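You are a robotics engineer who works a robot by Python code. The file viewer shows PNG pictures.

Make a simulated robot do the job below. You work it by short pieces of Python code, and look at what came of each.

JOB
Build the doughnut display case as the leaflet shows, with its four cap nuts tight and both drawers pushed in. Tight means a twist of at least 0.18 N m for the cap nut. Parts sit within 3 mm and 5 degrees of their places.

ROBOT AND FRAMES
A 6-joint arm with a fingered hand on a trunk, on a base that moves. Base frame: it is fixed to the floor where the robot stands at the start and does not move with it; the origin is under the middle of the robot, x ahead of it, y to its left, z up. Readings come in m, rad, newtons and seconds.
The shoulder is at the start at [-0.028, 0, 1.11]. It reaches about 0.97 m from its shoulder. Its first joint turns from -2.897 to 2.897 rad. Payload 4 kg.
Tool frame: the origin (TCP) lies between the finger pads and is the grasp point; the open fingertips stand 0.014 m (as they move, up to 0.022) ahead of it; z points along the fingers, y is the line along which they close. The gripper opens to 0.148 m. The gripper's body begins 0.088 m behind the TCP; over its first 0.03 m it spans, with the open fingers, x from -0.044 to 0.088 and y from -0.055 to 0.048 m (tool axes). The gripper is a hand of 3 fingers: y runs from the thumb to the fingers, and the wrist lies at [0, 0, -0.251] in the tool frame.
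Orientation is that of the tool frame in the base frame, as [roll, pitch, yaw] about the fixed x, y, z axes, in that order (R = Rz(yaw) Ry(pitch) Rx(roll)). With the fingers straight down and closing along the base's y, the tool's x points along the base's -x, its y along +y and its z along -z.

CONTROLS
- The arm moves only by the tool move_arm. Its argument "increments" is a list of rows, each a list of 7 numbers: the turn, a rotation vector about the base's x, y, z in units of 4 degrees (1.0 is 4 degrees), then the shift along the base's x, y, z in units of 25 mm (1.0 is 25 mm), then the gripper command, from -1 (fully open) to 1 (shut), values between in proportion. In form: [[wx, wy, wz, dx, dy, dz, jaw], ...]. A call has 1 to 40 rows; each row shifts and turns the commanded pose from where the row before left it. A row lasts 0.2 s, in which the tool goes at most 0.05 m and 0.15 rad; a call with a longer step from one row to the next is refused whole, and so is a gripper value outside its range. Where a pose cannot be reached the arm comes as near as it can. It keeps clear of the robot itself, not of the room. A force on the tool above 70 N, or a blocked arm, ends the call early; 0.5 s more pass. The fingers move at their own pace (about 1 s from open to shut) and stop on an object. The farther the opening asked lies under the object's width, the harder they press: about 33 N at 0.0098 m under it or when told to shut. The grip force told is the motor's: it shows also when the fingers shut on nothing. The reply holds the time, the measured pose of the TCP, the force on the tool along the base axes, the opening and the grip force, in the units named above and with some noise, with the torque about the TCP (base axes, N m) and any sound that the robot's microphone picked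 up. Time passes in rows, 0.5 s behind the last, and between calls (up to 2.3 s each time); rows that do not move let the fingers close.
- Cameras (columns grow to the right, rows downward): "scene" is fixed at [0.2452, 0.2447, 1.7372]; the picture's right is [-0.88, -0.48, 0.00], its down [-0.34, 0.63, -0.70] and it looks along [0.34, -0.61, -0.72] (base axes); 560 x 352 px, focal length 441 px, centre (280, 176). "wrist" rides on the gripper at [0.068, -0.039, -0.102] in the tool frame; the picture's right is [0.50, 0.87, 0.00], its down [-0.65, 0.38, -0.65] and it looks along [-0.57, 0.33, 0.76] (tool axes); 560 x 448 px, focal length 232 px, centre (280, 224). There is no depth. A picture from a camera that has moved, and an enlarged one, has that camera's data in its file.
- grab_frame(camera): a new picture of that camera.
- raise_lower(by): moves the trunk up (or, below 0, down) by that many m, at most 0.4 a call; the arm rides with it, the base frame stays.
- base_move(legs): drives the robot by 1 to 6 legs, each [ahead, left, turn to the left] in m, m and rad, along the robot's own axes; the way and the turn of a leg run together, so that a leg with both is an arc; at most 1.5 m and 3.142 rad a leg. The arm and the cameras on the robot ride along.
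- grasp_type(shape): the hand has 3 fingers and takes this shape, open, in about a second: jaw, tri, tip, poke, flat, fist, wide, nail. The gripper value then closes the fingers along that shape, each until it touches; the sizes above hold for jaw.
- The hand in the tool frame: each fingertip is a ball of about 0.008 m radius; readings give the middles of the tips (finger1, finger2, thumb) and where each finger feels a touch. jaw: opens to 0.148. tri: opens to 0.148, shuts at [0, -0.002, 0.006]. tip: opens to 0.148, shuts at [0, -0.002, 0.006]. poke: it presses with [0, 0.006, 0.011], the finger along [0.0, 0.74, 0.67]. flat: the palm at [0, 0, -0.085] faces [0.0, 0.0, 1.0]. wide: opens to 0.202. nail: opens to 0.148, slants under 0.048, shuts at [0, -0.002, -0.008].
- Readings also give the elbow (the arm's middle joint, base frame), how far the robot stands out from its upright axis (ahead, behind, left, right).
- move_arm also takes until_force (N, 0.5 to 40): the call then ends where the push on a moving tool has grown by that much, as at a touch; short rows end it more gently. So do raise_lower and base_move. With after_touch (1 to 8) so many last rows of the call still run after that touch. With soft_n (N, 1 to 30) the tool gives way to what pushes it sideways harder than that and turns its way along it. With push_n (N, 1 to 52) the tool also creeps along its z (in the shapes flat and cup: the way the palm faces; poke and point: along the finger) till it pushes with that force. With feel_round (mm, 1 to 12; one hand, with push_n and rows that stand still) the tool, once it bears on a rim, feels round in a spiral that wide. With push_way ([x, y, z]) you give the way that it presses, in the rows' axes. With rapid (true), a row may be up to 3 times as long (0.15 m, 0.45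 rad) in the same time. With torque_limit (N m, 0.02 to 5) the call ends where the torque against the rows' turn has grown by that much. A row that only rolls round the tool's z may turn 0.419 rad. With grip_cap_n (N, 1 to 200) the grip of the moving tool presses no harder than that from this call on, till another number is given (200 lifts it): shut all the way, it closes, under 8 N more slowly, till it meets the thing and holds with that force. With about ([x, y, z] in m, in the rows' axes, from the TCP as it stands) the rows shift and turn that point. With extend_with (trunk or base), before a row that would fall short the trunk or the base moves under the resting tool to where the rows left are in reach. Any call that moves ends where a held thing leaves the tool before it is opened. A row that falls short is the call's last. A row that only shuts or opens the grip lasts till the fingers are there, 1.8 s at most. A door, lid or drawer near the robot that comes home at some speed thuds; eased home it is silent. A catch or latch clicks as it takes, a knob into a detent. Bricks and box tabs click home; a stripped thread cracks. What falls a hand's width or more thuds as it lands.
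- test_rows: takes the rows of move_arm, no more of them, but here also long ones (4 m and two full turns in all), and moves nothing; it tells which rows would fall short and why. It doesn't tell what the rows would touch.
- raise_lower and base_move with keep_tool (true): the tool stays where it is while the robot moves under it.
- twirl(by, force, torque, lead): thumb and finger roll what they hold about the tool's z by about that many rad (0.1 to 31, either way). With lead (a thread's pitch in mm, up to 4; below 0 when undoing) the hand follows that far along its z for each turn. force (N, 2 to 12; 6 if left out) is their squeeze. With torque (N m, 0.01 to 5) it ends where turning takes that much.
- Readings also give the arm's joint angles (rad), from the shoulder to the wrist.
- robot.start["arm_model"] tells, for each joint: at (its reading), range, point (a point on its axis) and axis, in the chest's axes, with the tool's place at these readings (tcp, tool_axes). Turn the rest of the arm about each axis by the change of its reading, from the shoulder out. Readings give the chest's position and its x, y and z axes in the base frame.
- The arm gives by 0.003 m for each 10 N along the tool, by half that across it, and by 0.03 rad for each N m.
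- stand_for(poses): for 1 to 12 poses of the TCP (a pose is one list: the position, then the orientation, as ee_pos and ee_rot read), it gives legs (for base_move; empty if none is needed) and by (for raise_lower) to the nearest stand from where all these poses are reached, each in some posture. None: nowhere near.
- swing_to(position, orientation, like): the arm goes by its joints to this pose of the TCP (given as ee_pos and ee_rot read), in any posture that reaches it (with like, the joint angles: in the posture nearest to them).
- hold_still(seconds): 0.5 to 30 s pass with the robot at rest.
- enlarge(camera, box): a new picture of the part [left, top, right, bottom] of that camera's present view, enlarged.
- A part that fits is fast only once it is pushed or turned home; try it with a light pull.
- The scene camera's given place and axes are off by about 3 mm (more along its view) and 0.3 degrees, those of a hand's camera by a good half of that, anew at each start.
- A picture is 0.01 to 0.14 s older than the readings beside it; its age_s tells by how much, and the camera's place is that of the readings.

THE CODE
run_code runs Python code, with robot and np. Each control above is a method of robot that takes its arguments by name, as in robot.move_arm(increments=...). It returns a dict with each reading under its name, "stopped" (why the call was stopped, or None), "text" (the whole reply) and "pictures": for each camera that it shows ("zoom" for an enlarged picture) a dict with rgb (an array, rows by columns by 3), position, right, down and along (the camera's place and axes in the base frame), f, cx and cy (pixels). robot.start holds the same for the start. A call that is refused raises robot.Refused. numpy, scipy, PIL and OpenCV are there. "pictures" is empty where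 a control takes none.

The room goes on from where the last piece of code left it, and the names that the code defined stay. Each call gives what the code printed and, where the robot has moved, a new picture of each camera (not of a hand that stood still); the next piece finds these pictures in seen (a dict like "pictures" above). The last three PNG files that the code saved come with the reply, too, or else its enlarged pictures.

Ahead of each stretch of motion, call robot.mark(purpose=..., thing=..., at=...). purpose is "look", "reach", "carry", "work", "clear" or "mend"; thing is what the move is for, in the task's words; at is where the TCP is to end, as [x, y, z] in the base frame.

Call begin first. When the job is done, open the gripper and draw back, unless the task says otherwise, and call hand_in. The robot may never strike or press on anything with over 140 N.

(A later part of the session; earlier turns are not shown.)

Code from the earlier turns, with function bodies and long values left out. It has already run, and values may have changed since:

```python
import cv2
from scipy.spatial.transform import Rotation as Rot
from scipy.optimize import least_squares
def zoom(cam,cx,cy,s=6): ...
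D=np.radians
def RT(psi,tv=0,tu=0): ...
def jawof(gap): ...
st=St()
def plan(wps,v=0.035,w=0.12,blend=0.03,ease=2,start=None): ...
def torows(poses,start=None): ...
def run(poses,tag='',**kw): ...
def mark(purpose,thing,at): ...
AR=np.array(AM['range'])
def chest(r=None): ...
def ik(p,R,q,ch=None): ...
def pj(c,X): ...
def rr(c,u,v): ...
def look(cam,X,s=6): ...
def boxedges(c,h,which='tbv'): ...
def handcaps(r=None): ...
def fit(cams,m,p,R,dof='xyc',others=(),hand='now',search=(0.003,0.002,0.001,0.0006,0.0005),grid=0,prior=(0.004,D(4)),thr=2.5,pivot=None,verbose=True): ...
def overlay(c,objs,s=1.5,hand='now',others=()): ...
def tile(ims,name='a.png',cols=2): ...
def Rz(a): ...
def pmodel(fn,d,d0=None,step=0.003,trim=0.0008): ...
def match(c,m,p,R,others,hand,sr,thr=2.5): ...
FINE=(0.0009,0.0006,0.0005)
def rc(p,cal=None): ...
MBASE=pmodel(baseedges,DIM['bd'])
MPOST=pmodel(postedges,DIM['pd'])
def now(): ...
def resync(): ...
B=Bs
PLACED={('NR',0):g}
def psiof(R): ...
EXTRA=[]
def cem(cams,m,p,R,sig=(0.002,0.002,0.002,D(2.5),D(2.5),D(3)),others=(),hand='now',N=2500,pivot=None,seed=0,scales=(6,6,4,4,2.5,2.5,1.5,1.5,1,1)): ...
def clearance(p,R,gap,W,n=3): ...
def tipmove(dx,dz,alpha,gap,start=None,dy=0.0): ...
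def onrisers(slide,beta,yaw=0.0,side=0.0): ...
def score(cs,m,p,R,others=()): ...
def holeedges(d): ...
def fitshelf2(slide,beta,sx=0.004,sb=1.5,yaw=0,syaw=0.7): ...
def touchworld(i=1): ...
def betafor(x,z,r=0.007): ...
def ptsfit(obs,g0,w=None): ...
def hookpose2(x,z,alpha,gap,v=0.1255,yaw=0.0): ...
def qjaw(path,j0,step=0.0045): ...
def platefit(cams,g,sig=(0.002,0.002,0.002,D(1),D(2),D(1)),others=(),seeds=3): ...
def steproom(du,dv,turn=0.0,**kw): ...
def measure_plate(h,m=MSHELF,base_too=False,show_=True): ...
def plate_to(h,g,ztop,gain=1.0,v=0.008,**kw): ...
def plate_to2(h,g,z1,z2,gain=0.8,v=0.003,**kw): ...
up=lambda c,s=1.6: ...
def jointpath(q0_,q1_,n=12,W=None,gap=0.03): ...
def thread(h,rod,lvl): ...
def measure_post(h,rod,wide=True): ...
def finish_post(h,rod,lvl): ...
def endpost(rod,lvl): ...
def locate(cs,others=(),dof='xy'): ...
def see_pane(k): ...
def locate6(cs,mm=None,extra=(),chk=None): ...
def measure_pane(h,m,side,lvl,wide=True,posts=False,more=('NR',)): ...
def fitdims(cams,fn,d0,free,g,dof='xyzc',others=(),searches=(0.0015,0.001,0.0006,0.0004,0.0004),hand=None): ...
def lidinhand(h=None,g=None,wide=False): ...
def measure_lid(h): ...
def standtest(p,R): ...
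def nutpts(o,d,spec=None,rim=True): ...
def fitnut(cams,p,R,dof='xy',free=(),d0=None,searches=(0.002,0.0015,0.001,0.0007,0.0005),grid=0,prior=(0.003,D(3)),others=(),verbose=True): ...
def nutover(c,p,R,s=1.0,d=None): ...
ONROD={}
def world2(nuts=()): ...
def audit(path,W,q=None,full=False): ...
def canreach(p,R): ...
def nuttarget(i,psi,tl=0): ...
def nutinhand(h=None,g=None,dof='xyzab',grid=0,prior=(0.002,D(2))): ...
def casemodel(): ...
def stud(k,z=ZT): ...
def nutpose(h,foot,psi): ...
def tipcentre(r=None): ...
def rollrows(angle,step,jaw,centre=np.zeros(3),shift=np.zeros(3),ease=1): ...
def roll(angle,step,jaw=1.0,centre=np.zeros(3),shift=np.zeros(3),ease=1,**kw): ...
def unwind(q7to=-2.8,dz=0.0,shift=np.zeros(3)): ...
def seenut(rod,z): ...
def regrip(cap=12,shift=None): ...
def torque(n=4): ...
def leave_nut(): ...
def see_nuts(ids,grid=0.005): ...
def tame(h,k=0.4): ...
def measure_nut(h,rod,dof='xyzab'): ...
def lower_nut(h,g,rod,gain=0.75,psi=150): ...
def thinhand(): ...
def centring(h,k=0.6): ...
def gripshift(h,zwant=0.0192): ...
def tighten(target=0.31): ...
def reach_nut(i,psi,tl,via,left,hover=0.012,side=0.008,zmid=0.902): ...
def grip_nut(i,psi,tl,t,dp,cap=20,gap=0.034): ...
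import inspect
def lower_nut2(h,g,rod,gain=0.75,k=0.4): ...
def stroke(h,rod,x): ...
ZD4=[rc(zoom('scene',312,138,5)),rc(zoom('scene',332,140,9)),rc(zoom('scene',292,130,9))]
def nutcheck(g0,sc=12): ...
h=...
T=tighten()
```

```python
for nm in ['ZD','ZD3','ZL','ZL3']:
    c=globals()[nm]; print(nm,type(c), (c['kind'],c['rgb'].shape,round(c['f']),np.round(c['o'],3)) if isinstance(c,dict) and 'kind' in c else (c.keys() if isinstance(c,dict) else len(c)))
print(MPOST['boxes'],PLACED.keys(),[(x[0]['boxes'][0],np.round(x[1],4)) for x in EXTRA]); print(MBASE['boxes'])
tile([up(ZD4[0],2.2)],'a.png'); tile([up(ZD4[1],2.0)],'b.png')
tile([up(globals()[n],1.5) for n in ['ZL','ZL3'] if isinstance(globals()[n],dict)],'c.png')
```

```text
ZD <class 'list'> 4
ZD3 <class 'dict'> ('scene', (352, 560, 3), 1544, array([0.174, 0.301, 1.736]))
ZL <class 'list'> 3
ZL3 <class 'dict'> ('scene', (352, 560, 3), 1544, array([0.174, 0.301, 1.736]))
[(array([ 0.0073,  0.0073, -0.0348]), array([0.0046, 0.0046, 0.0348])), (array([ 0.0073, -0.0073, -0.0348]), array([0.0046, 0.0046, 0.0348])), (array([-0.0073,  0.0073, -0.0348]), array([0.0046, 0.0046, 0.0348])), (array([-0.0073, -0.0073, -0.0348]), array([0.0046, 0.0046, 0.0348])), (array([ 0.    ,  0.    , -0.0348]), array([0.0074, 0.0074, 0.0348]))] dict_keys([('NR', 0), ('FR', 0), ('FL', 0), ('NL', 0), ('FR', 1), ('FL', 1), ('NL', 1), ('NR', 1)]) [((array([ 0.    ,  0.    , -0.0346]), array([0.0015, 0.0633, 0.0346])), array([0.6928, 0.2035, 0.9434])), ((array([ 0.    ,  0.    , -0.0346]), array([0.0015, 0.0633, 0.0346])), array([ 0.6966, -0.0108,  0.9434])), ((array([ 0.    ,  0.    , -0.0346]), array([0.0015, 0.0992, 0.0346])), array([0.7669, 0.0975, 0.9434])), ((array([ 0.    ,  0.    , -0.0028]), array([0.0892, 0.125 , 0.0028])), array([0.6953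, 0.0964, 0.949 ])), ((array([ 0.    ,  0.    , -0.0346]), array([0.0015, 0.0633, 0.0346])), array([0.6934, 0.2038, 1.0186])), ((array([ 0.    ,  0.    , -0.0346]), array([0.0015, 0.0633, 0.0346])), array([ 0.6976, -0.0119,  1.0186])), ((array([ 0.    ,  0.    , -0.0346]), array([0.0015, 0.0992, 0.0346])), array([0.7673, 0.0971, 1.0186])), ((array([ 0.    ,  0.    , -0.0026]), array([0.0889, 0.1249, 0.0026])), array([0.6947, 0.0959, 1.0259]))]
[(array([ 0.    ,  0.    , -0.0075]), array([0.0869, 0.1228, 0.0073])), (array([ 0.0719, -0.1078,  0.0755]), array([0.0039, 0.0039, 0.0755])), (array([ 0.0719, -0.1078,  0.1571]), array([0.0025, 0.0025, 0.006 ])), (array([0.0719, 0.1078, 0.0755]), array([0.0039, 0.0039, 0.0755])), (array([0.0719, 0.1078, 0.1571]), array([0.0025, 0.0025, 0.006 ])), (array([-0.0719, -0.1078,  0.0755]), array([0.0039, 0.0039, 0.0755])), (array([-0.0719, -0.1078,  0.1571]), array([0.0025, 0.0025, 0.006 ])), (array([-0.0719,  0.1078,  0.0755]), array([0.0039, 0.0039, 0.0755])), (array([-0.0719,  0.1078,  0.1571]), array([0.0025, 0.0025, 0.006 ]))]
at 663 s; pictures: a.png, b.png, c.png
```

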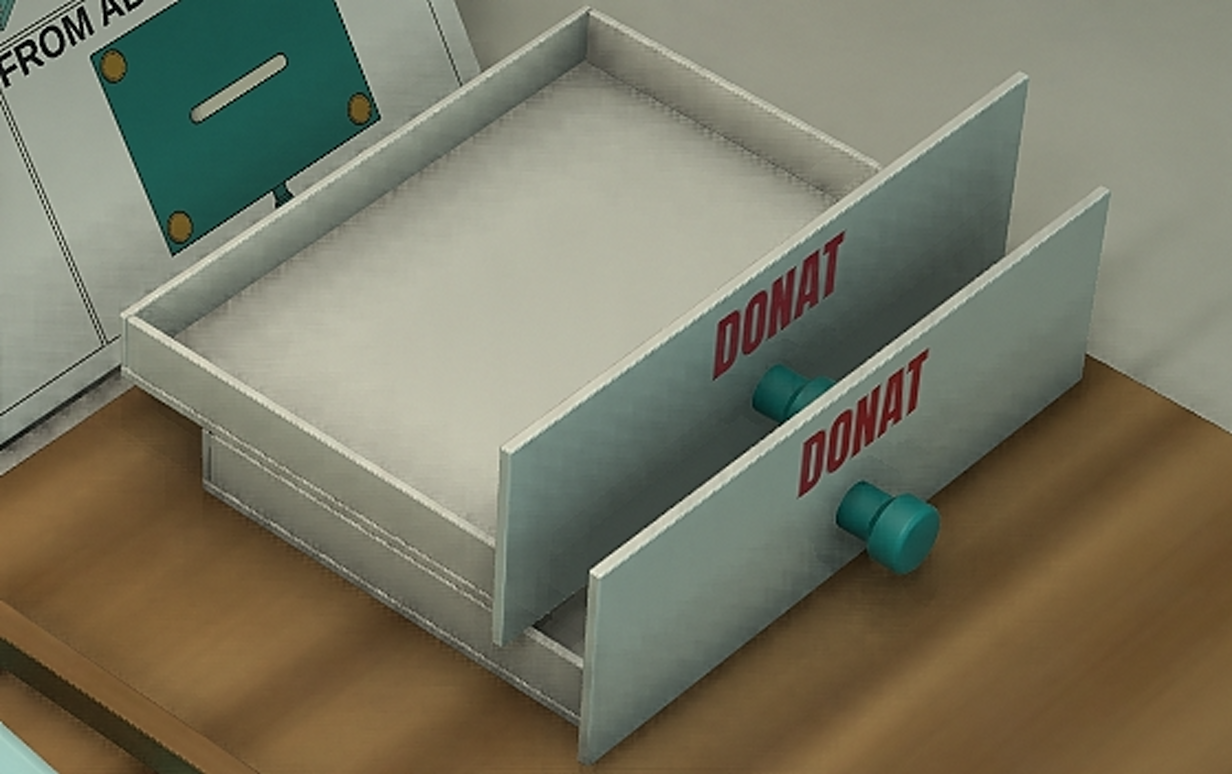

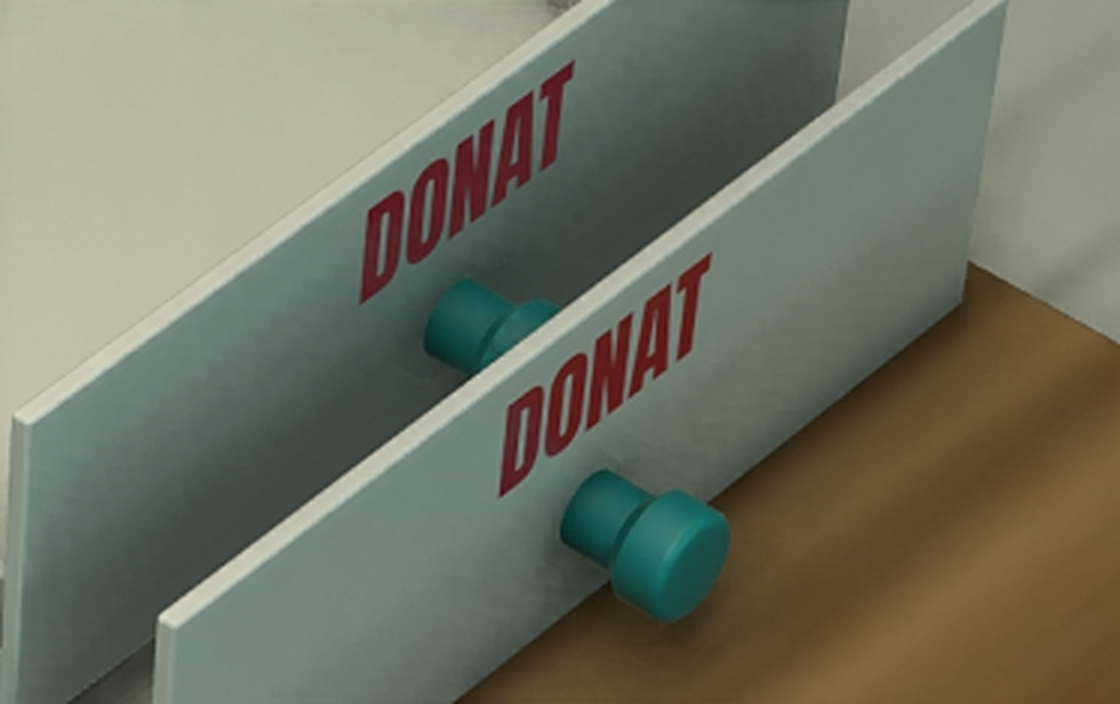

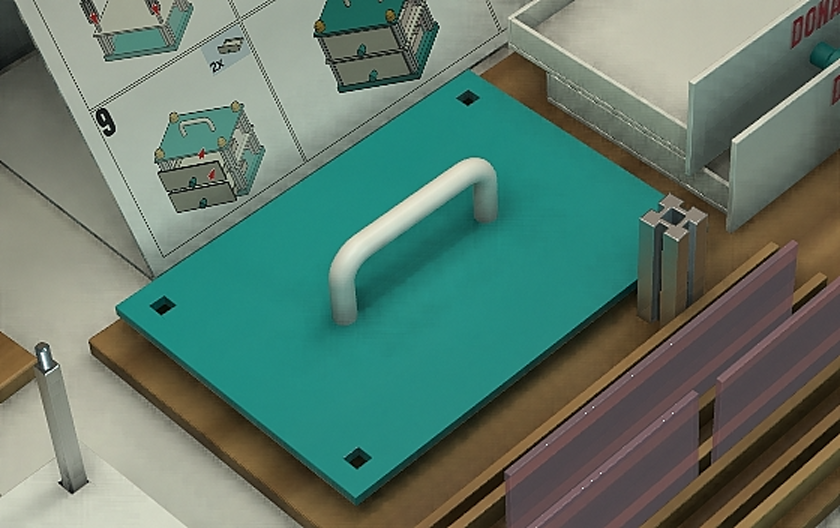

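```python
def drawerfn(d):
    W,L,Ht,FW,FH,FT,t,zf=d
    E=boxedges([-FT/2,0,zf+FH/2],[FT/2,FW,FH/2])
    for s in (-1,1):
        E+=[[[0,s*W,Ht],[L,s*W,Ht]],[[0,s*(W-t),Ht],[L-t,s*(W-t),Ht]],[[0,s*W,0],[L,s*W,0]],[[L,s*W,0],[L,s*W,Ht]],[[0,s*(W-t),t],[L-t,s*(W-t),t]]]
    E+=[[[L,-W,Ht],[L,W,Ht]],[[L-t,-W+t,Ht],[L-t,W-t,Ht]],[[L,-W,0],[L,W,0]],[[L-t,-W+t,t],[L-t,W-t,t]]]
    bx=[([-FT/2,0,zf+FH/2],[FT/2,FW,FH/2]),([L/2,0,t/2],[L/2,W,t/2]),([L-t/2,0,Ht/2],[t/2,W,Ht/2])]+[([L/2,s*(W-t/2),Ht/2],[L/2,t/2,Ht/2]) for s in (-1,1)]
    return E,bx
c=ZD4[0]; s_=2.2
def P_(d,k):
    W,L,Ht,FW,FH,FT,t,zf=d
    return dict(bl=[-FT,FW,zf],tl=[-FT,FW,zf+FH],tr=[-FT,-FW,zf+FH],br=[-FT,-FW,zf],tlb=[0,FW,zf+FH],kb=[L,W,0],kt=[L,W,Ht],krt=[L,-W,Ht])[k]
obs=[(0,'bl',(590,766)),(0,'tl',(600,577)),(0,'tlb',(590,572)),(0,'tr',(1109,192)),(0,'br',(1082,377)),(0,'kb',(204,490)),(0,'kt',(203,428)),(1,'bl',(503,645)),(1,'tl',(512,452)),(1,'tlb',(501,447)),(1,'tr',(1028,77)),(1,'kt',(123,315)),(1,'kb',(123,375)),(1,'krt',(588,7))]
def unp(x):
    d=np.r_[x[:6],0.002,0]; return d,[(np.array([x[6],x[7],0.870]),Rz(x[8])),(np.array([x[9],x[10],0.870+d[2]]),Rz(x[11]))]
def f_(x):
    d,G=unp(x); return np.concatenate([pj(c,G[i][0]+G[i][1]@np.array(P_(d,k)))*s_-np.array(uv) for i,k,uv in obs])
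s=least_squares(f_,[0.094,0.15,0.025,0.104,0.067,0.004,0.712,-0.486,0,0.741,-0.482,0]); DD,DG=unp(s.x); print(np.round(DD,4),[(np.round(g[0],4),np.degrees(np.arctan2(g[1][1,0],g[1][0,0]))) for g in DG],np.round(s.fun,1))
MD=pmodel(drawerfn,DD)
tile([overlay(c,[(MD,*DG[0]),(MD,*DG[1])],2.2)])
```

```text
[0.0944 0.1399 0.0209 0.1035 0.0645 0.0034 0.002  0.    ] [(array([ 0.7153, -0.4886,  0.87  ]), np.float64(0.09777300249094131)), (array([ 0.7461, -0.4898,  0.8909]), np.float64(0.0493696341892458))] [-1.6 -0.4  1.   0.7  0.3 -0.8  0.8 -0.5 -1.3  0.7  0.2 -1.3  0.5  1.7 -0.3  0.2 -0.1  0.9  0.4 -0.5  0.3  0.4 -0.8 -0.2  0.8  0.2 -0.3 -1.3]
at 663 s; pictures: a.png
```

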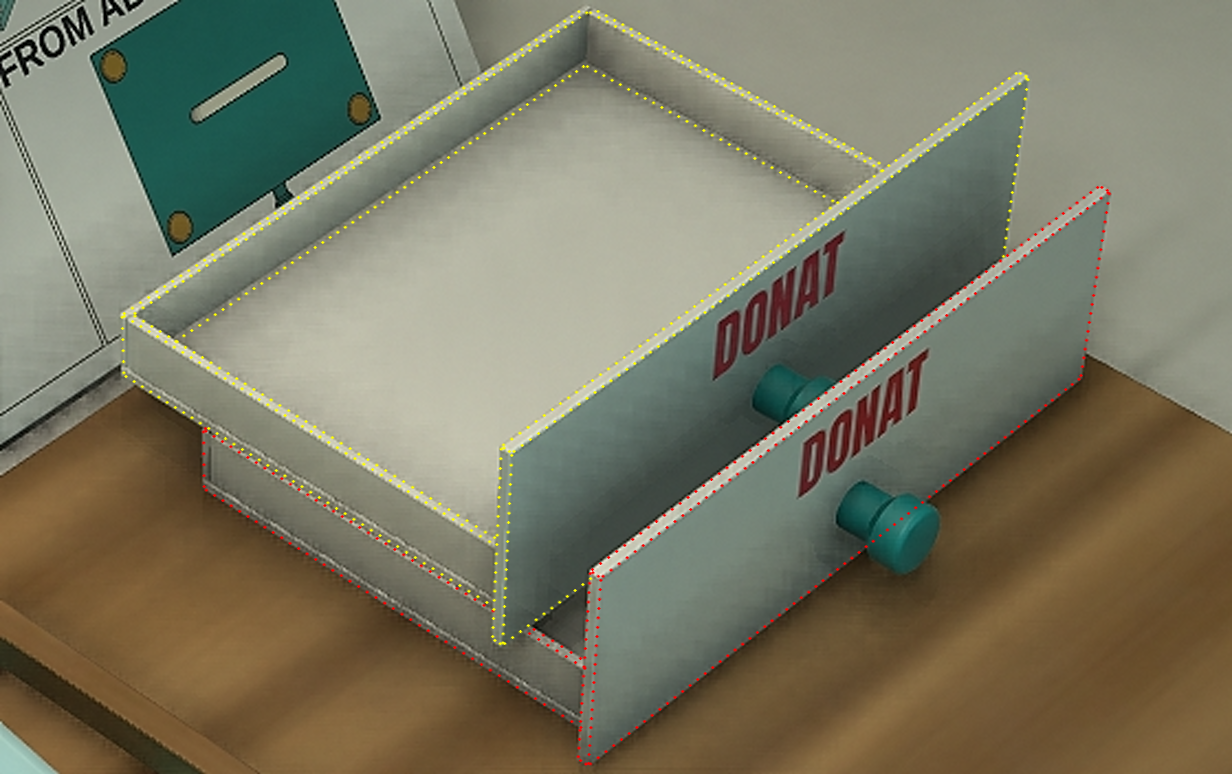

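```python
cs=[rc(zoom('scene',312,138,5)),rc(zoom('scene',332,140,9)),rc(zoom('scene',292,130,9)),rc(zoom('scene',315,158,9))]
tile([c['rgb'] for c in cs],'b.png')
cs=ZD4
m,gU,d1=fitdims(cs,drawerfn,DD,[0,1,2,3,4,5,6],DG[1],dof='xyc',others=[(MD,*DG[0])])
m,gL,d2=fitdims(cs,drawerfn,d1,[],DG[0],dof='xyc',others=[(m,*gU)])
DD=d1; MD=pmodel(drawerfn,DD); DG=[gL,gU]
# knob: rays through the head's face centre and stem root in the 2x view of ZD4[1]
c=ZD4[1]
def onplane(c,uv,n,d0):
    o,d=rr(c,*uv); return o+d*(d0-o@n)/(d@n)
print('face centre',onplane(c,(692/2,562/2),np.array([0,1.,0]),gL[0][1])-gL[0])
print('root centre',onplane(c,(592/2,512/2),np.array([1.,0,0]),gL[0][0]-DD[5])-gL[0])
def ring(x,r,z,n=40):
    a=np.linspace(0,2*np.pi,n); return np.c_[np.full(n,x),r*np.cos(a),z+r*np.sin(a)]
im=up(c,2).copy()
for g in DG:
  for X in (ring(-DD[5],0.0068,0.027),ring(-DD[5]-0.013,0.0095,0.027),ring(-DD[5]-0.023,0.0095,0.027)):
    for u in pj(c,X@g[1].T+g[0])*2: cv2.circle(im,(int(u[0]),int(u[1])),1,(255,255,0),-1)
tile([im]); print(AR, chest())
```

```text
p [ 0.7463 -0.4903  0.8909] rot [0.  0.  0.1] dims [0.095  0.1411 0.02   0.104  0.064  0.0034 0.0027 0.    ] med 0.096 inl 0.88
p [ 0.7155 -0.4891  0.87  ] rot [0.   0.   0.11] dims [0.095  0.1411 0.02   0.104  0.064  0.0034 0.0027 0.    ] med 0.154 inl 0.75
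face centre [-0.0246  0.      0.022 ]
root centre [-0.0034 -0.0018  0.0183]
[[-2.8623  2.8623]
 [-1.4661  2.0595]
 [ 0.      0.    ]
 [ 0.0349  2.5656]
 [-2.8623  2.8623]
 [-2.0071  2.0071]
 [-3.002   3.002 ]] (array([ 0.2889, -0.0535,  1.1126]), array([[ 0.0769, -0.997 ,  0.0112],
       [ 0.9863,  0.0777,  0.1451],
       [-0.1455,  0.    ,  0.9894]]))
at 663 s; pictures: b.png, a.png
```

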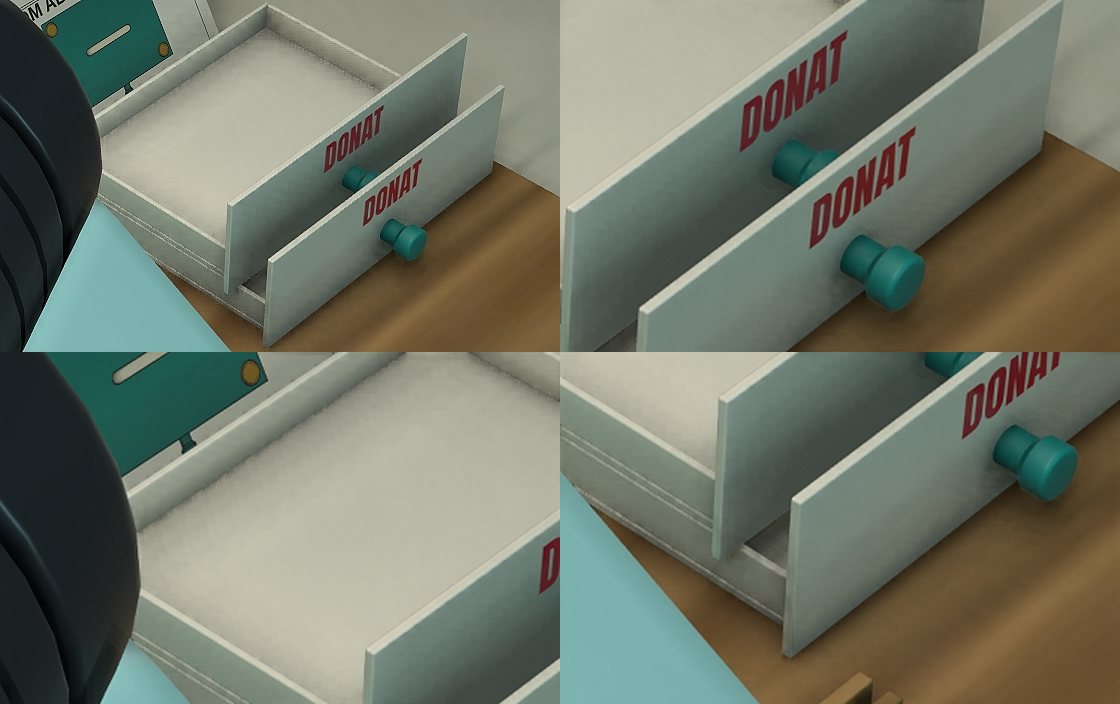

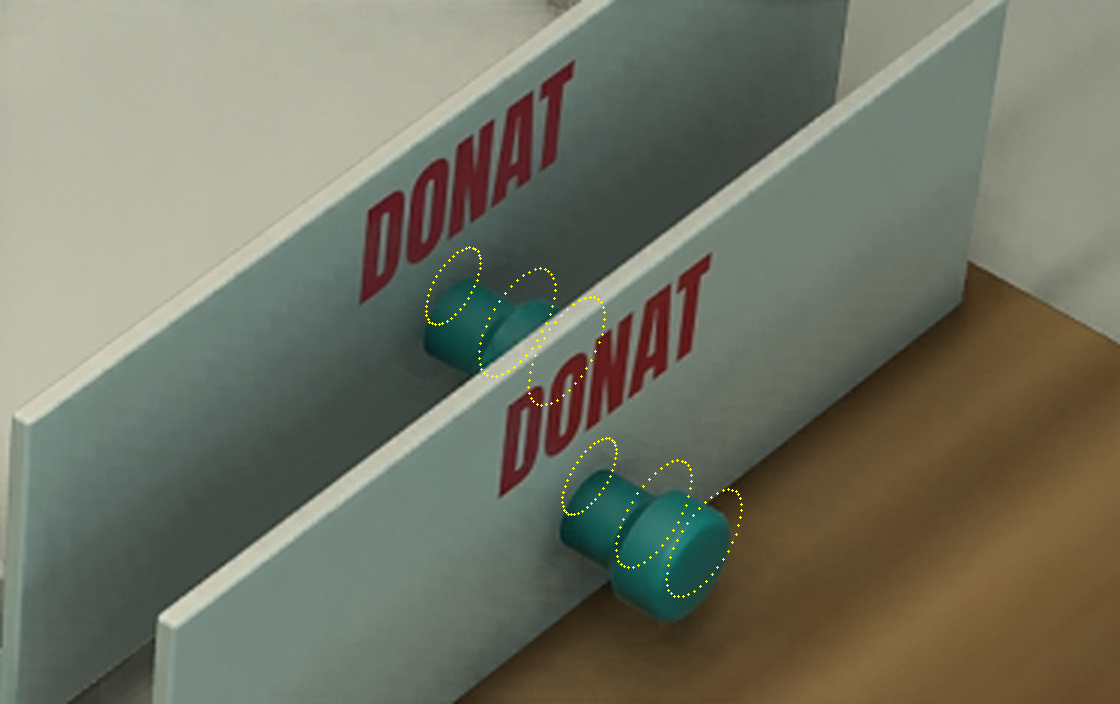

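```python
KZ,KR,KL=0.0205,0.0097,0.021
c0,C0_=chest(); YB=np.arctan2(B[1][1,0],B[1][0,0])
def home(l): return B[0]+B[1]@[-0.0719-0.0119,0,[0,0.0747][l]],B[1]
print(home(0)[0],home(1)[0])
def RD(al,side=0,yaw=0): return Rz(yaw)@Rot.from_rotvec([D(side),0,0]).as_matrix()@RT(0,-al)
poses={'pick':([0.7436,-0.490,0.949],8),'lift':([0.7436,-0.490,1.0],8),'corner':([0.47,-0.22,1.0],8),'pre0':([0.45,0.091,0.94],8),'pre1':([0.45,0.091,1.015],8),'end0':([0.578,0.094,0.932],28),'push0':([0.55,0.094,0.9],35),'push1':([0.55,0.094,0.975],35)}
for du,dv in [(-0.12,0),(-0.14,0),(-0.16,0),(-0.18,0),(-0.16,-0.06),(-0.18,-0.06),(-0.20,-0.06),(-0.20,-0.10),(-0.22,-0.10)]:
    ch=(c0+[du,dv,0],C0_); o=[]
    for k,(p,al) in poses.items():
        q,e=ik(np.array(p),RD(al),np.array([1.5,0.5,0,1.5,0.1,1.0,0]),ch); o.append('%s q2 %.2f q4 %.2f%s'%(k,q[1],q[3],' X' if e>1e-4 else ''))
    print(du,dv,' | '.join(o))
print(st.r['stands out'],st.r['robot x, y, heading'])
```

```text
[0.6114 0.0943 0.8743] [0.6114 0.0943 0.949 ]
-0.12 0 pick q2 1.30 q4 0.49 | lift q2 1.40 q4 0.13 X | corner q2 0.16 q4 2.32 | pre0 q2 0.03 q4 2.56 | pre1 q2 -0.16 q4 2.47 | end0 q2 0.22 q4 2.45 | push0 q2 0.30 q4 2.57 X | push1 q2 0.04 q4 2.57 X
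-0.14 0 pick q2 1.37 q4 0.33 X | lift q2 1.38 q4 0.18 X | corner q2 0.19 q4 2.27 | pre0 q2 0.07 q4 2.51 | pre1 q2 -0.11 q4 2.42 | end0 q2 0.26 q4 2.40 | push0 q2 0.33 q4 2.56 | push1 q2 0.08 q4 2.53
-0.16 0 pick q2 1.46 q4 0.16 X | lift q2 1.41 q4 0.11 X | corner q2 0.23 q4 2.22 | pre0 q2 0.11 q4 2.45 | pre1 q2 -0.06 q4 2.37 | end0 q2 0.29 q4 2.34 | push0 q2 0.35 q4 2.50 | push1 q2 0.12 q4 2.48
-0.18 0 pick q2 1.49 q4 0.10 X | lift q2 1.45 q4 0.05 X | corner q2 0.26 q4 2.17 | pre0 q2 0.15 q4 2.39 | pre1 q2 -0.02 q4 2.31 | end0 q2 0.32 q4 2.28 | push0 q2 0.38 q4 2.45 | push1 q2 0.16 q4 2.42
-0.16 -0.06 pick q2 1.24 q4 0.58 | lift q2 1.24 q4 0.43 | corner q2 0.14 q4 2.31 | pre0 q2 0.14 q4 2.37 | pre1 q2 -0.02 q4 2.29 | end0 q2 0.31 q4 2.26 | push0 q2 0.37 q4 2.42 | push1 q2 0.15 q4 2.39
-0.18 -0.06 pick q2 1.54 q4 0.03 X | lift q2 1.44 q4 0.03 X | corner q2 0.18 q4 2.26 | pre0 q2 0.18 q4 2.32 | pre1 q2 0.02 q4 2.24 | end0 q2 0.34 q4 2.20 | push0 q2 0.39 q4 2.36 | push1 q2 0.19 q4 2.34
-0.2 -0.06 pick q2 1.51 q4 0.03 X | lift q2 1.44 q4 0.03 X | corner q2 0.22 q4 2.20 | pre0 q2 0.22 q4 2.26 | pre1 q2 0.07 q4 2.19 | end0 q2 0.38 q4 2.14 | push0 q2 0.42 q4 2.31 | push1 q2 0.22 q4 2.29
-0.2 -0.1 pick q2 1.37 q4 0.30 | lift q2 1.43 q4 0.03 X | corner q2 0.18 q4 2.24 | pre0 q2 0.25 q4 2.19 | pre1 q2 0.10 q4 2.12 | end0 q2 0.40 q4 2.08 | push0 q2 0.43 q4 2.24 | push1 q2 0.25 q4 2.22
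-0.22 -0.1 pick q2 1.50 q4 0.03 X | lift q2 1.43 q4 0.03 X | corner q2 0.22 q4 2.18 | pre0 q2 0.28 q4 2.14 | pre1 q2 0.14 q4 2.07 | end0 q2 0.43 q4 2.02 | push0 q2 0.46 q4 2.19 | push1 q2 0.29 q4 2.16
[0.337, 0.287, 0.364, 0.523] [0.2845, -0.0761, 1.229]
at 663 s; pictures: none, as the robot has not moved
```

```python
resync(); print(psiof(st.R))
path=plan([(st.p+[0,0,0.032],None,None),(np.array([0.74,0.195,1.112]),RT(-35),jawof(0.034))],v=0.025,w=0.12,blend=0.012,ease=2); out,q=audit(path,world2(),full=True)
ch=(c0+[-0.15,-0.08,0],C0_)
for k,(p,al) in poses.items():
    q,e=ik(np.array(p),RD(al),np.array([1.5,0.5,0,1.5,0.1,1.0,0]),ch); print(k,np.round(q,2),round(e,5))
```

```text
-61.422105507139165
[0.765 0.205 1.051] (17, (5.2, 'nutFL', 'f1.2'), np.float64(0.0), np.float64(1.59), np.float64(1.09), np.float64(1.41))
[0.765 0.205 1.065] (19, (9.8, 'nutFL', 'f1.2'), np.float64(0.0), np.float64(1.57), np.float64(1.12), np.float64(1.41))
[0.762 0.204 1.08 ] (24, (21.4, 'nutFL', 'f2.2'), np.float64(0.0), np.float64(1.56), np.float64(1.16), np.float64(1.36))
[0.756 0.202 1.088] (29, (27.7, 'nutFL', 'f0.2'), np.float64(0.0), np.float64(1.57), np.float64(1.17), np.float64(1.26))
[0.751 0.2   1.096] (34, (35.0, 'nutFL', 'f0.2'), np.float64(0.0), np.float64(1.57), np.float64(1.19), np.float64(1.16))
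[0.745 0.197 1.104] (39, (43.0, 'nutFL', 'f0.2'), np.float64(0.0), np.float64(1.58), np.float64(1.2), np.float64(1.05))
[0.742 0.196 1.109] (42, (45.0, 'handle', 'f1.2'), np.float64(0.0), np.float64(1.58), np.float64(1.22), np.float64(0.98))
[0.74  0.195 1.112] (44, (45.7, 'handle', 'f1.2'), np.float64(0.0), np.float64(1.58), np.float64(1.22), np.float64(0.95))
rows 8 wall shelf 17 nearest (5.2, 'nutFL', 'f1.2') ik 0.0 q end [1.11 0.27 0.   1.58 0.14 1.22 0.95]
pick [ 2.1   1.13  0.    0.81  0.22  1.17 -0.68] 0.0
lift [ 2.11  1.1   0.    0.72  0.21  1.29 -0.66] 0.0
corner [ 1.93  0.1   0.    2.36  0.33  0.63 -0.69] 0.0
pre0 [0.91 0.14 0.   2.36 0.09 0.43 0.52] 2e-05
pre1 [ 0.93 -0.02  0.    2.28  0.07  0.68  0.52] 0.0
end0 [ 0.96  0.31  0.    2.26 -1.06  0.16  1.59] 0.0
push0 [ 0.86  0.36  0.    2.41 -2.26  0.33  2.9 ] 0.0
push1 [ 0.88  0.15  0.    2.38 -1.51  0.24  2.1 ] 0.0
at 663 s; pictures: none, as the robot has not moved
```

```python
def world3(stack=2):
    W=world2(); del W['case'],W['drawers'],W['rboard']
    W['rboard']=([0.75,-0.37,0.865],np.eye(3),[0.17,0.245,0.005]); W['rack']=([0.65,-0.25,0.877],np.eye(3),[0.08,0.12,0.01]); W['counter']=([0.2,-0.75,0.5],np.eye(3),[0.335,0.305,0.414])
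    for k,g in enumerate(DG[:stack]): addDrawer(W,'d%d'%k,g)
    return W
def addDrawer(W,nm,g):
    for i,(c,h_) in enumerate(MD['boxes']): W['%s.%d'%(nm,i)]=(g[0]+g[1]@c,g[1],h_)
    W[nm+'.knob']=(g[0]+g[1]@[-DD[5]-KL/2,0,KZ],g[1],[KL/2,KR,KR]); return W
def pinch(g,al,side,depth=0.013,y=0.0):
    R=g[1]@RD(al,side); return g[0]+g[1]@[-DD[5]/2,y,DD[4]-depth]-R@[0,-0.002,0.006],R
W=world3(0)
for al,side in [(12,0),(14,0),(14,10),(16,10),(14,15)]:
  for du,dv in [(-0.15,-0.08),(-0.17,-0.06)]:
    ch=(c0+[du,dv,0],C0_); o=[]
    for k,g in [('pick',DG[1]),('lift',(DG[1][0]+[0,0,0.05],DG[1][1])),('pre',(home(0)[0]+[-0.16,0,0.005],B[1])),('end',(home(0)[0]+[-0.035,0,0],B[1]))]:
        p,R=pinch(g,al,side); q,e=ik(p,R,np.array([1.5,0.5,0,1.5,0.1,1.0,0]),ch); o.append('%s %s%s'%(k,np.round(q[[3,4,5]],2),' X' if e>1e-4 else ''))
    q,e=ik(np.array([0.55,0.094,0.9]),RD(20,side),q,ch)
    print(al,side,du,dv,' '.join(o),'push',np.round(q[[3,4,5]],2))
  print('      ',clearance(p,R,0.004,W,2),clearance(p,R,0.014,W,2))
```

```text
12 0 -0.15 -0.08 pick [0.92 0.28 1.06] lift [0.85 0.27 1.17] pre [ 2.4  -0.03  0.34] end [2.06 0.08 0.45] push [ 2.25 -0.4   0.16]
12 0 -0.17 -0.06 pick [0.65 0.27 1.19] lift [0.53 0.26 1.32] pre [2.39 0.04 0.34] end [2.03 0.12 0.46] push [ 2.23 -0.24  0.16]
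       [(3.3, 'x7', 'body'), (12.5, 'x3', 'f1.1')] [(3.3, 'x7', 'body'), (10.5, 'x3', 'f1.1')]
14 0 -0.15 -0.08 pick [0.98 0.32 1.01] lift [0.91 0.3  1.11] pre [ 2.42 -0.12  0.3 ] end [2.09 0.05 0.4 ] push [ 2.25 -0.4   0.16]
14 0 -0.17 -0.06 pick [0.73 0.3  1.13] lift [0.64 0.28 1.24] pre [ 2.41 -0.03  0.29] end [2.06 0.09 0.41] push [ 2.23 -0.24  0.16]
       [(6.8, 'x7', 'body'), (13.5, 'x3', 'f1.1')] [(6.8, 'x7', 'body'), (11.5, 'x3', 'f1.1')]
14 10 -0.15 -0.08 pick [0.76 0.43 1.24] lift [0.67 0.42 1.34] pre [2.5  0.75 0.21] end [2.15 0.62 0.35] push [2.31 1.44 0.12]
14 10 -0.17 -0.06 pick [0.12 0.41 1.53] X lift [0.2  0.4  1.56] X pre [2.48 0.82 0.25] end [2.11 0.63 0.38] push [2.28 1.36 0.15]
       [(6.2, 'x7', 'body'), (12.8, 'x3', 'f1.1')] [(6.2, 'x7', 'body'), (10.7, 'x3', 'f1.1')]
16 10 -0.15 -0.08 pick [0.83 0.47 1.18] lift [0.75 0.45 1.28] pre [2.52 0.83 0.16] end [2.18 0.66 0.3 ] push [2.31 1.44 0.12]
16 10 -0.17 -0.06 pick [0.47 0.44 1.34] lift [0.12 0.43 1.57] X pre [2.5  0.92 0.2 ] end [2.14 0.68 0.33] push [2.28 1.36 0.15]
       [(9.9, 'x7', 'body'), (13.9, 'x3', 'f1.1')] [(9.9, 'x7', 'body'), (11.9, 'x3', 'f1.1')]
14 15 -0.15 -0.08 pick [0.6  0.48 1.37] lift [0.49 0.48 1.48] pre [2.53 1.23 0.26] end [2.18 0.91 0.38] push [2.34 1.81 0.22]
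14 15 -0.17 -0.06 pick [0.33 0.47 1.49] X lift [0.03 0.46 1.69] X pre [2.5  1.21 0.3 ] end [2.14 0.9  0.42] push [2.3  1.68 0.25]
       [(5.8, 'x7', 'body'), (12.2, 'x3', 'f1.1')] [(5.8, 'x7', 'body'), (10.2, 'x3', 'f1.1')]
at 663 s; pictures: none, as the robot has not moved
```

```python
for al,side in [(15,-8),(15,-12),(15,-15)]:
  for du,dv in [(-0.15,-0.04),(-0.17,-0.06),(-0.19,-0.06),(-0.17,-0.03),(-0.15,0)]:
    ch=(c0+[du,dv,0],C0_); o=[]
    for k,g in [('pick',DG[1]),('lift',(DG[1][0]+[0,0,0.05],DG[1][1])),('cor',(np.array([0.46,-0.17,0.93]),B[1])),('mid',(np.array([0.45,-0.05,0.91]),B[1])),('pre',(home(0)[0]+[-0.16,0,0.005],B[1])),('end',(home(0)[0]+[-0.035,0,0],B[1]))]:
        p,R=pinch(g,al,side); q,e=ik(p,R,np.array([1.5,0.5,0,1.5,0.1,1.0,0]),ch); o.append('%s %s%s'%(k,np.round(q[[3,4,5]],2),' X' if e>1e-4 else ''))
    q,e=ik(np.array([0.55,0.094,0.9]),RD(20,side),q,ch)
    print(al,side,du,dv,' '.join(o),'push',np.round(q[[3,4,5]],2))
  print('      ',clearance(p,R,0.004,W,2),clearance(p,R,0.014,W,2))
```

```text
15 -8 -0.15 -0.04 pick [0.98 0.21 0.9 ] lift [0.92 0.2  1.  ] cor [2.54 0.3  0.35] mid [ 2.57 -0.08  0.31] X pre [ 2.45 -0.43  0.38] end [ 2.12 -0.26  0.44] push [ 2.26 -0.71  0.26]
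15 -8 -0.17 -0.06 pick [0.94 0.2  0.91] lift [0.88 0.19 1.01] cor [2.5  0.23 0.36] mid [ 2.54 -0.13  0.33] pre [ 2.36 -0.4   0.41] end [ 2.03 -0.25  0.48] push [ 2.17 -0.62  0.31]
15 -8 -0.19 -0.06 pick [0.8  0.19 0.98] lift [0.73 0.18 1.09] cor [2.44 0.21 0.37] mid [ 2.48 -0.12  0.34] pre [ 2.31 -0.37  0.42] end [ 1.96 -0.23  0.51] push [ 2.12 -0.56  0.32]
15 -8 -0.17 -0.03 pick [0.8  0.2  0.98] lift [0.72 0.19 1.09] cor [2.48 0.3  0.36] mid [ 2.56 -0.04  0.3 ] pre [ 2.42 -0.4   0.37] end [ 2.07 -0.23  0.45] push [ 2.22 -0.65  0.26]
15 -8 -0.15 0 pick [0.78 0.21 1.  ] lift [0.7  0.2  1.11] cor [2.5  0.39 0.37] mid [2.57 0.07 0.28] X pre [ 2.52 -0.42  0.32] end [ 2.17 -0.23  0.39] push [ 2.32 -0.78  0.2 ]
       [(8.2, 'x7', 'body'), (13.6, 'x3', 'f0.1')] [(8.2, 'x7', 'body'), (11.6, 'x3', 'f0.1')]
15 -12 -0.15 -0.04 pick [1.05 0.15 0.81] lift [1.   0.14 0.91] cor [2.55 0.07 0.31] mid [ 2.57 -0.34  0.34] X pre [ 2.42 -0.52  0.45] end [ 2.09 -0.38  0.5 ] push [ 2.24 -0.78  0.35]
15 -12 -0.17 -0.06 pick [1.01 0.13 0.83] lift [0.96 0.12 0.93] cor [ 2.51 -0.01  0.33] mid [ 2.53 -0.36  0.37] pre [ 2.33 -0.49  0.49] end [ 2.   -0.36  0.55] push [ 2.14 -0.69  0.39]
15 -12 -0.19 -0.06 pick [0.89 0.12 0.89] lift [0.82 0.11 1.  ] cor [ 2.45 -0.02  0.34] mid [ 2.47 -0.34  0.37] pre [ 2.28 -0.47  0.49] end [ 1.94 -0.34  0.57] push [ 2.09 -0.65  0.4 ]
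15 -12 -0.17 -0.03 pick [0.89 0.14 0.89] lift [0.82 0.13 1.  ] cor [2.49 0.08 0.32] mid [ 2.55 -0.31  0.33] pre [ 2.39 -0.5   0.44] end [ 2.05 -0.36  0.5 ] push [ 2.2  -0.74  0.34]
15 -12 -0.15 0 pick [0.88 0.15 0.9 ] lift [0.81 0.14 1.  ] cor [2.52 0.2  0.31] mid [ 2.57 -0.24  0.29] X pre [ 2.49 -0.55  0.39] end [ 2.15 -0.38  0.44] push [ 2.3  -0.86  0.28]
       [(7.9, 'x7', 'body'), (13.3, 'x3', 'f0.1')] [(7.9, 'x7', 'body'), (11.2, 'x3', 'f0.1')]
15 -15 -0.15 -0.04 pick [1.1  0.09 0.75] lift [1.05 0.08 0.85] cor [ 2.57 -0.14  0.29] X mid [ 2.57 -0.5   0.37] X pre [ 2.4  -0.56  0.51] end [ 2.07 -0.46  0.55] push [ 2.21 -0.8   0.41]
15 -15 -0.17 -0.06 pick [1.06 0.07 0.77] lift [1.01 0.07 0.87] cor [ 2.52 -0.21  0.32] mid [ 2.52 -0.49  0.4 ] pre [ 2.31 -0.53  0.54] end [ 1.98 -0.43  0.59] push [ 2.12 -0.73  0.45]
15 -15 -0.19 -0.06 pick [0.94 0.06 0.83] lift [0.88 0.06 0.94] cor [ 2.46 -0.21  0.33] mid [ 2.47 -0.47  0.41] pre [ 2.26 -0.52  0.55] end [ 1.92 -0.41  0.61] push [ 2.07 -0.69  0.46]
15 -15 -0.17 -0.03 pick [0.95 0.08 0.83] lift [0.89 0.08 0.93] cor [ 2.51 -0.12  0.3 ] mid [ 2.55 -0.47  0.36] pre [ 2.37 -0.56  0.49] end [ 2.03 -0.44  0.55] push [ 2.18 -0.78  0.4 ]
15 -15 -0.15 0 pick [0.94 0.1  0.83] lift [0.88 0.1  0.93] cor [2.54 0.01 0.27] mid [ 2.57 -0.45  0.31] X pre [ 2.47 -0.61  0.44] end [ 2.14 -0.47  0.49] push [ 2.28 -0.9   0.34]
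       [(7.7, 'x7', 'body'), (13.0, 'x3', 'f0.1')] [(7.7, 'x7', 'body'), (11.0, 'x3', 'f0.1')]
at 663 s; pictures: none, as the robot has not moved
```

```python
AL,SD=15,-10
resync(); e_=np.array([0.74,0.195,1.112])
path=plan([(st.p+[0,0,0.032],None,None),(e_,RT(-35),jawof(0.034))],v=0.025,w=0.12,blend=0.012,ease=2)
mark('clear','cap nut',e_); r=run(path)
mark('reach','drawer',pinch(DG[1],AL,SD)[0]); r=steproom(-0.195,-0.065); print(chest())
```

```text
t 665.5 stop None | pos [0.7423 0.1968 1.1113] err mm [ 2.3  1.8 -0.7] rot err deg [-0.02 -0.23  0.34] | F [-0.  -0.3  0.5] T [ 0.01 -0.03 -0.01] | gap 0.034 grip 0.0
     joints allow a turn about the tool's z of: [1.92, -3.84]
 t 668.1 stop None | pos [0.5511 0.1285 1.1116] err mm [0. 0. 0.] rot err deg [0. 0. 0.] | F [-0.3 -0.6  0. ] T [-0.01  0.02  0.  ] | gap 0.034 grip 0.1
   robot [0.0852, -0.0904, 1.235] [ 0.1057 -0.0653  0.    ] [1.107, 0.281, 0.0, 1.578, 0.138, 1.218, 0.949]
(array([ 0.0983, -0.1215,  1.1146]), array([[ 0.0769, -0.997 ,  0.0111],
       [ 0.9863,  0.0778,  0.1451],
       [-0.1455, -0.0002,  0.9894]]))
at 668 s; pictures: scene, wrist
```

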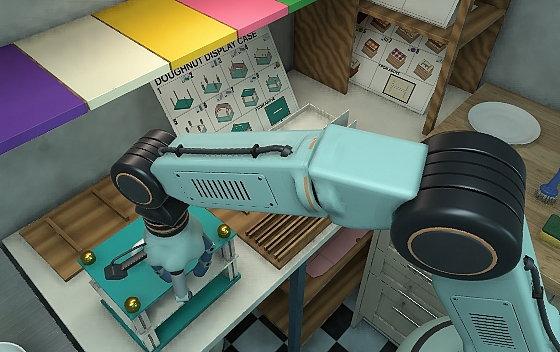

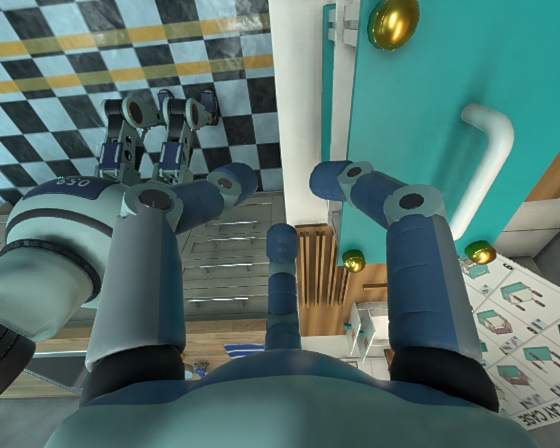

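```python
def pinch(g,al=None,side=None,depth=0.013,y=0.0):
    R=g[1]@RD(AL if al is None else al,SD if side is None else side); return g[0]+g[1]@[-DD[5]/2,y,DD[4]-depth]-R@[0,-0.0033,0.006],R
resync(); tp,tR=pinch(DG[1]); JD=jawof(0.027)
path=plan([(np.array([0.57,-0.10,1.10]),RD(10,-6),JD),(tp+[-0.02,0.04,0.075],tR,None),(tp+[0,0,0.034],tR,None)],v=0.04,w=0.14,blend=[0.08,0.03],ease=3)
out,q=audit(path,world3()); print(clearance(tp,tR,0.027,world3(),5))
tr=robot.test_rows(increments=torows(path)); print(tr['text'])
```

```text
rows 21 wall shelf 103 nearest (14.8, 'd1.0', 'f2.2') ik 0.0 q end [ 2.06  1.08  0.    0.83  0.15  0.99 -0.64]
[(2.7, 'd0.0', 'f2.2'), (3.8, 'd1.0', 'f0.2'), (8.1, 'd1.knob', 'f2.2'), (31.9, 'd0.knob', 'f2.2'), (39.7, 'd1.1', 'f2.2')]
every row is in reach
fingertips at the last pose, as now bent (base frame): [[0.614, -0.65, 0.977], [0.602, -0.692, 0.984], [0.572, -0.663, 0.971]]
at 668 s; pictures: scene, wrist
```

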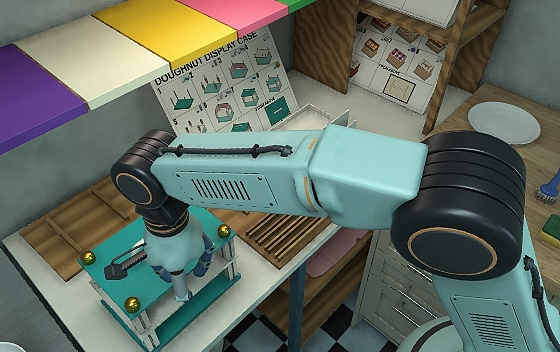

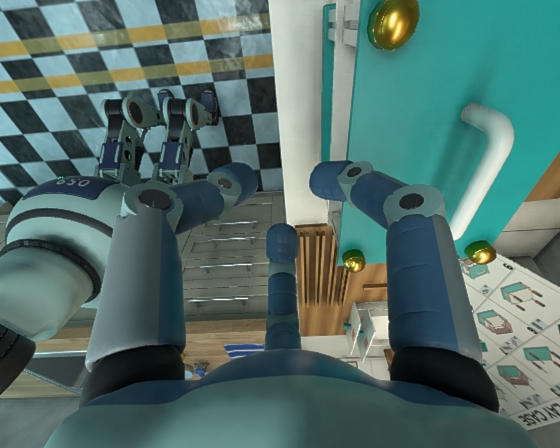

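```python
mark('reach','drawer',tp); r=run(path)
def dcams(g,scene=True):
    cs=[rc(robot.grab_frame(camera='wrist')['pictures']['wrist']),look('wrist',g[0]+g[1]@[0.0,0.02,0.04],2.2),look('wrist',g[0]+g[1]@[0.08,0.095,0.015],2.5)]
    if scene: cs.append(look('scene',g[0]+g[1]@[0.06,0,0.02],4.5))
    return cs
t=now(); cs=dcams(DG[1]); oth=[(MD,*DG[0])]
gw=cem(cs[:3],MD,*DG[1],sig=(0.002,0.002,0.002,D(0.2),D(0.2),D(0.4)),others=oth,N=1500)
gw=fit(cs[:3],MD,*gw,dof='xyzabc',search=FINE,others=oth,prior=(0.002,D(0.3))); print(np.round((gw[0]-DG[1][0])*1000,1))
tile([overlay(c,[(MD,*gw)],1.0,others=oth) for c in cs])
```

```text
t 672.6 stop None | pos [ 0.7442 -0.4866  0.9829] err mm [-2.   2.6  0.5] rot err deg [ 0.03  0.24 -0.14] | F [-0.2  0.5  0. ] T [-0.03  0.04 -0.03] | gap 0.0267 grip 0.0
     joints allow a turn about the tool's z of: [3.491, -2.269]
fit p [ 0.7455 -0.4882  0.8929] rot [-0.01 -0.05 -0.04] moved [ 0.2 -0.  -0.2] | n [(389, 418), (184, 203), (199, 200)] med mm 0.166 inl 0.71
[-0.8  2.1  2. ]
at 673 s; pictures: scene, wrist, a.png
```

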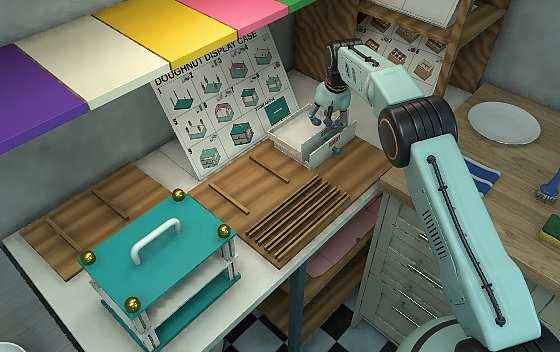

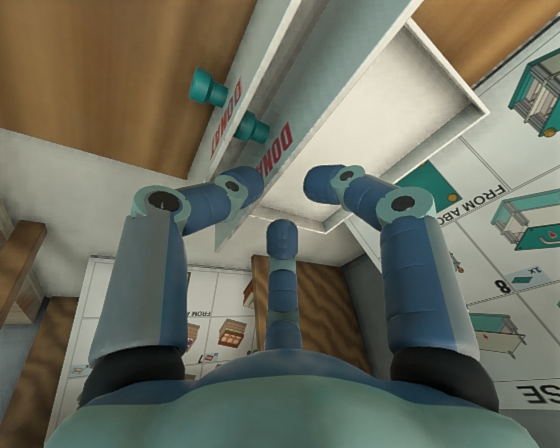

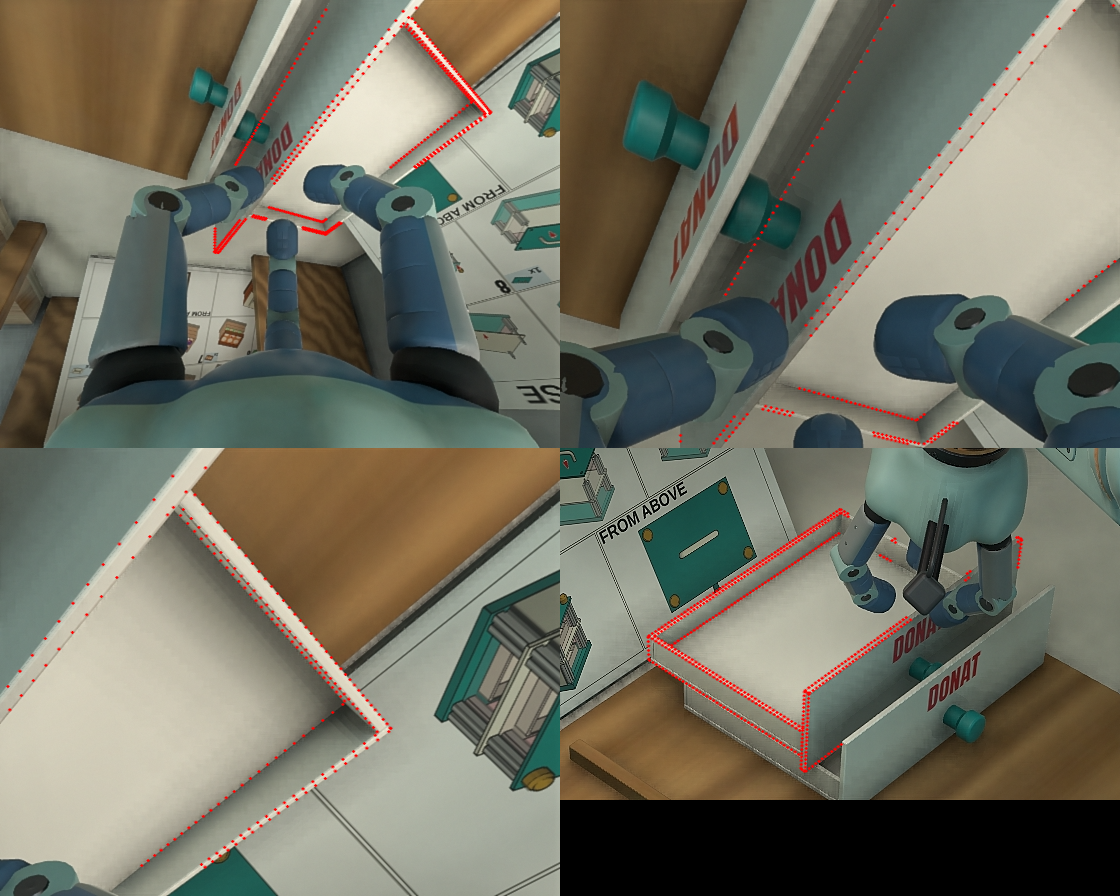

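```python
def jointfit(sets,fn,d0,free,searches=(0.0012,0.0008,0.0005,0.0004,0.0004)):
    """sets: list of (cams,g,others,dof,prior); each set has its own pose"""
    d0=np.array(d0,float); AX=[['xyzabc'.index(k) for k in s[3]] for s in sets]; n=sum(map(len,AX)); x=np.zeros(n+len(free))
    def unp(x):
        d=d0.copy(); d[free]+=x[n:]; G=[]; i=0
        for s,ax in zip(sets,AX):
            f_=np.zeros(6); f_[ax]=x[i:i+len(ax)]; i+=len(ax); G.append((s[1][0]+f_[:3],Rot.from_rotvec(f_[3:]).as_matrix()@s[1][1]))
        return pmodel(fn,d,d0),G,d
    pr=np.array([s[4][a>2] for s,ax in zip(sets,AX) for a in ax]+[0.002]*len(free))
    for sr in searches:
        m,G,d=unp(x); M=[(k,c,match(c,m,*G[k],s[2],c.get('hand',handcaps()),sr)) for k,s in enumerate(sets) for c in s[0]]; M=[a for a in M if a[2] is not None]
        def f_(x):
            m,G,d=unp(x); return np.concatenate([((pj(c,m['pts'][i]@G[k][1].T+G[k][0])-t)*nn).sum(1)*s/0.00015 for k,c,(i,t,nn,s) in M]+[x/pr])
        s_=least_squares(f_,x,loss='cauchy',x_scale=pr/2); x=s_.x
    m,G,d=unp(x); res=s_.fun[:-len(x)]*0.15; print('dims',np.round(d*1000,2),'med',round(float(np.median(np.abs(res))),3),'inl',round(float((np.abs(res)<0.3).mean()),2),[(np.round(g[0],4),np.round(np.degrees(Rot.from_matrix(g[1]).as_rotvec()),2)) for g in G])
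    return m,G,d
cw=cs[:3]+[look('wrist',gw[0]+[0,0.05,0.064],5),look('wrist',gw[0]+[0.14,0.095,0.02],6),look('wrist',gw[0]+[0.10,-0.095,0.02],5)]
d0=DD.copy(); d0[5]=0.004
m,G,d=jointfit([(ZD4,DG[1],oth,'xyzc',(0.001,D(0.3))),(cw,gw,oth,'xyzabc',(0.002,D(0.3)))],drawerfn,d0,[0,1,2,3,4,5,6])
tile([overlay(c,[(m,*G[1])],1.0,others=oth) for c in cw[2:]])
```

```text
dims [ 95.   141.9   19.99 105.    65.07   3.63   2.75   0.  ] med 0.114 inl 0.88 [(array([ 0.7457, -0.4904,  0.8907]), array([0.  , 0.  , 0.08])), (array([ 0.745 , -0.4881,  0.8928]), array([-0.07,  0.  , -0.1 ]))]
at 673 s; pictures: a.png
```

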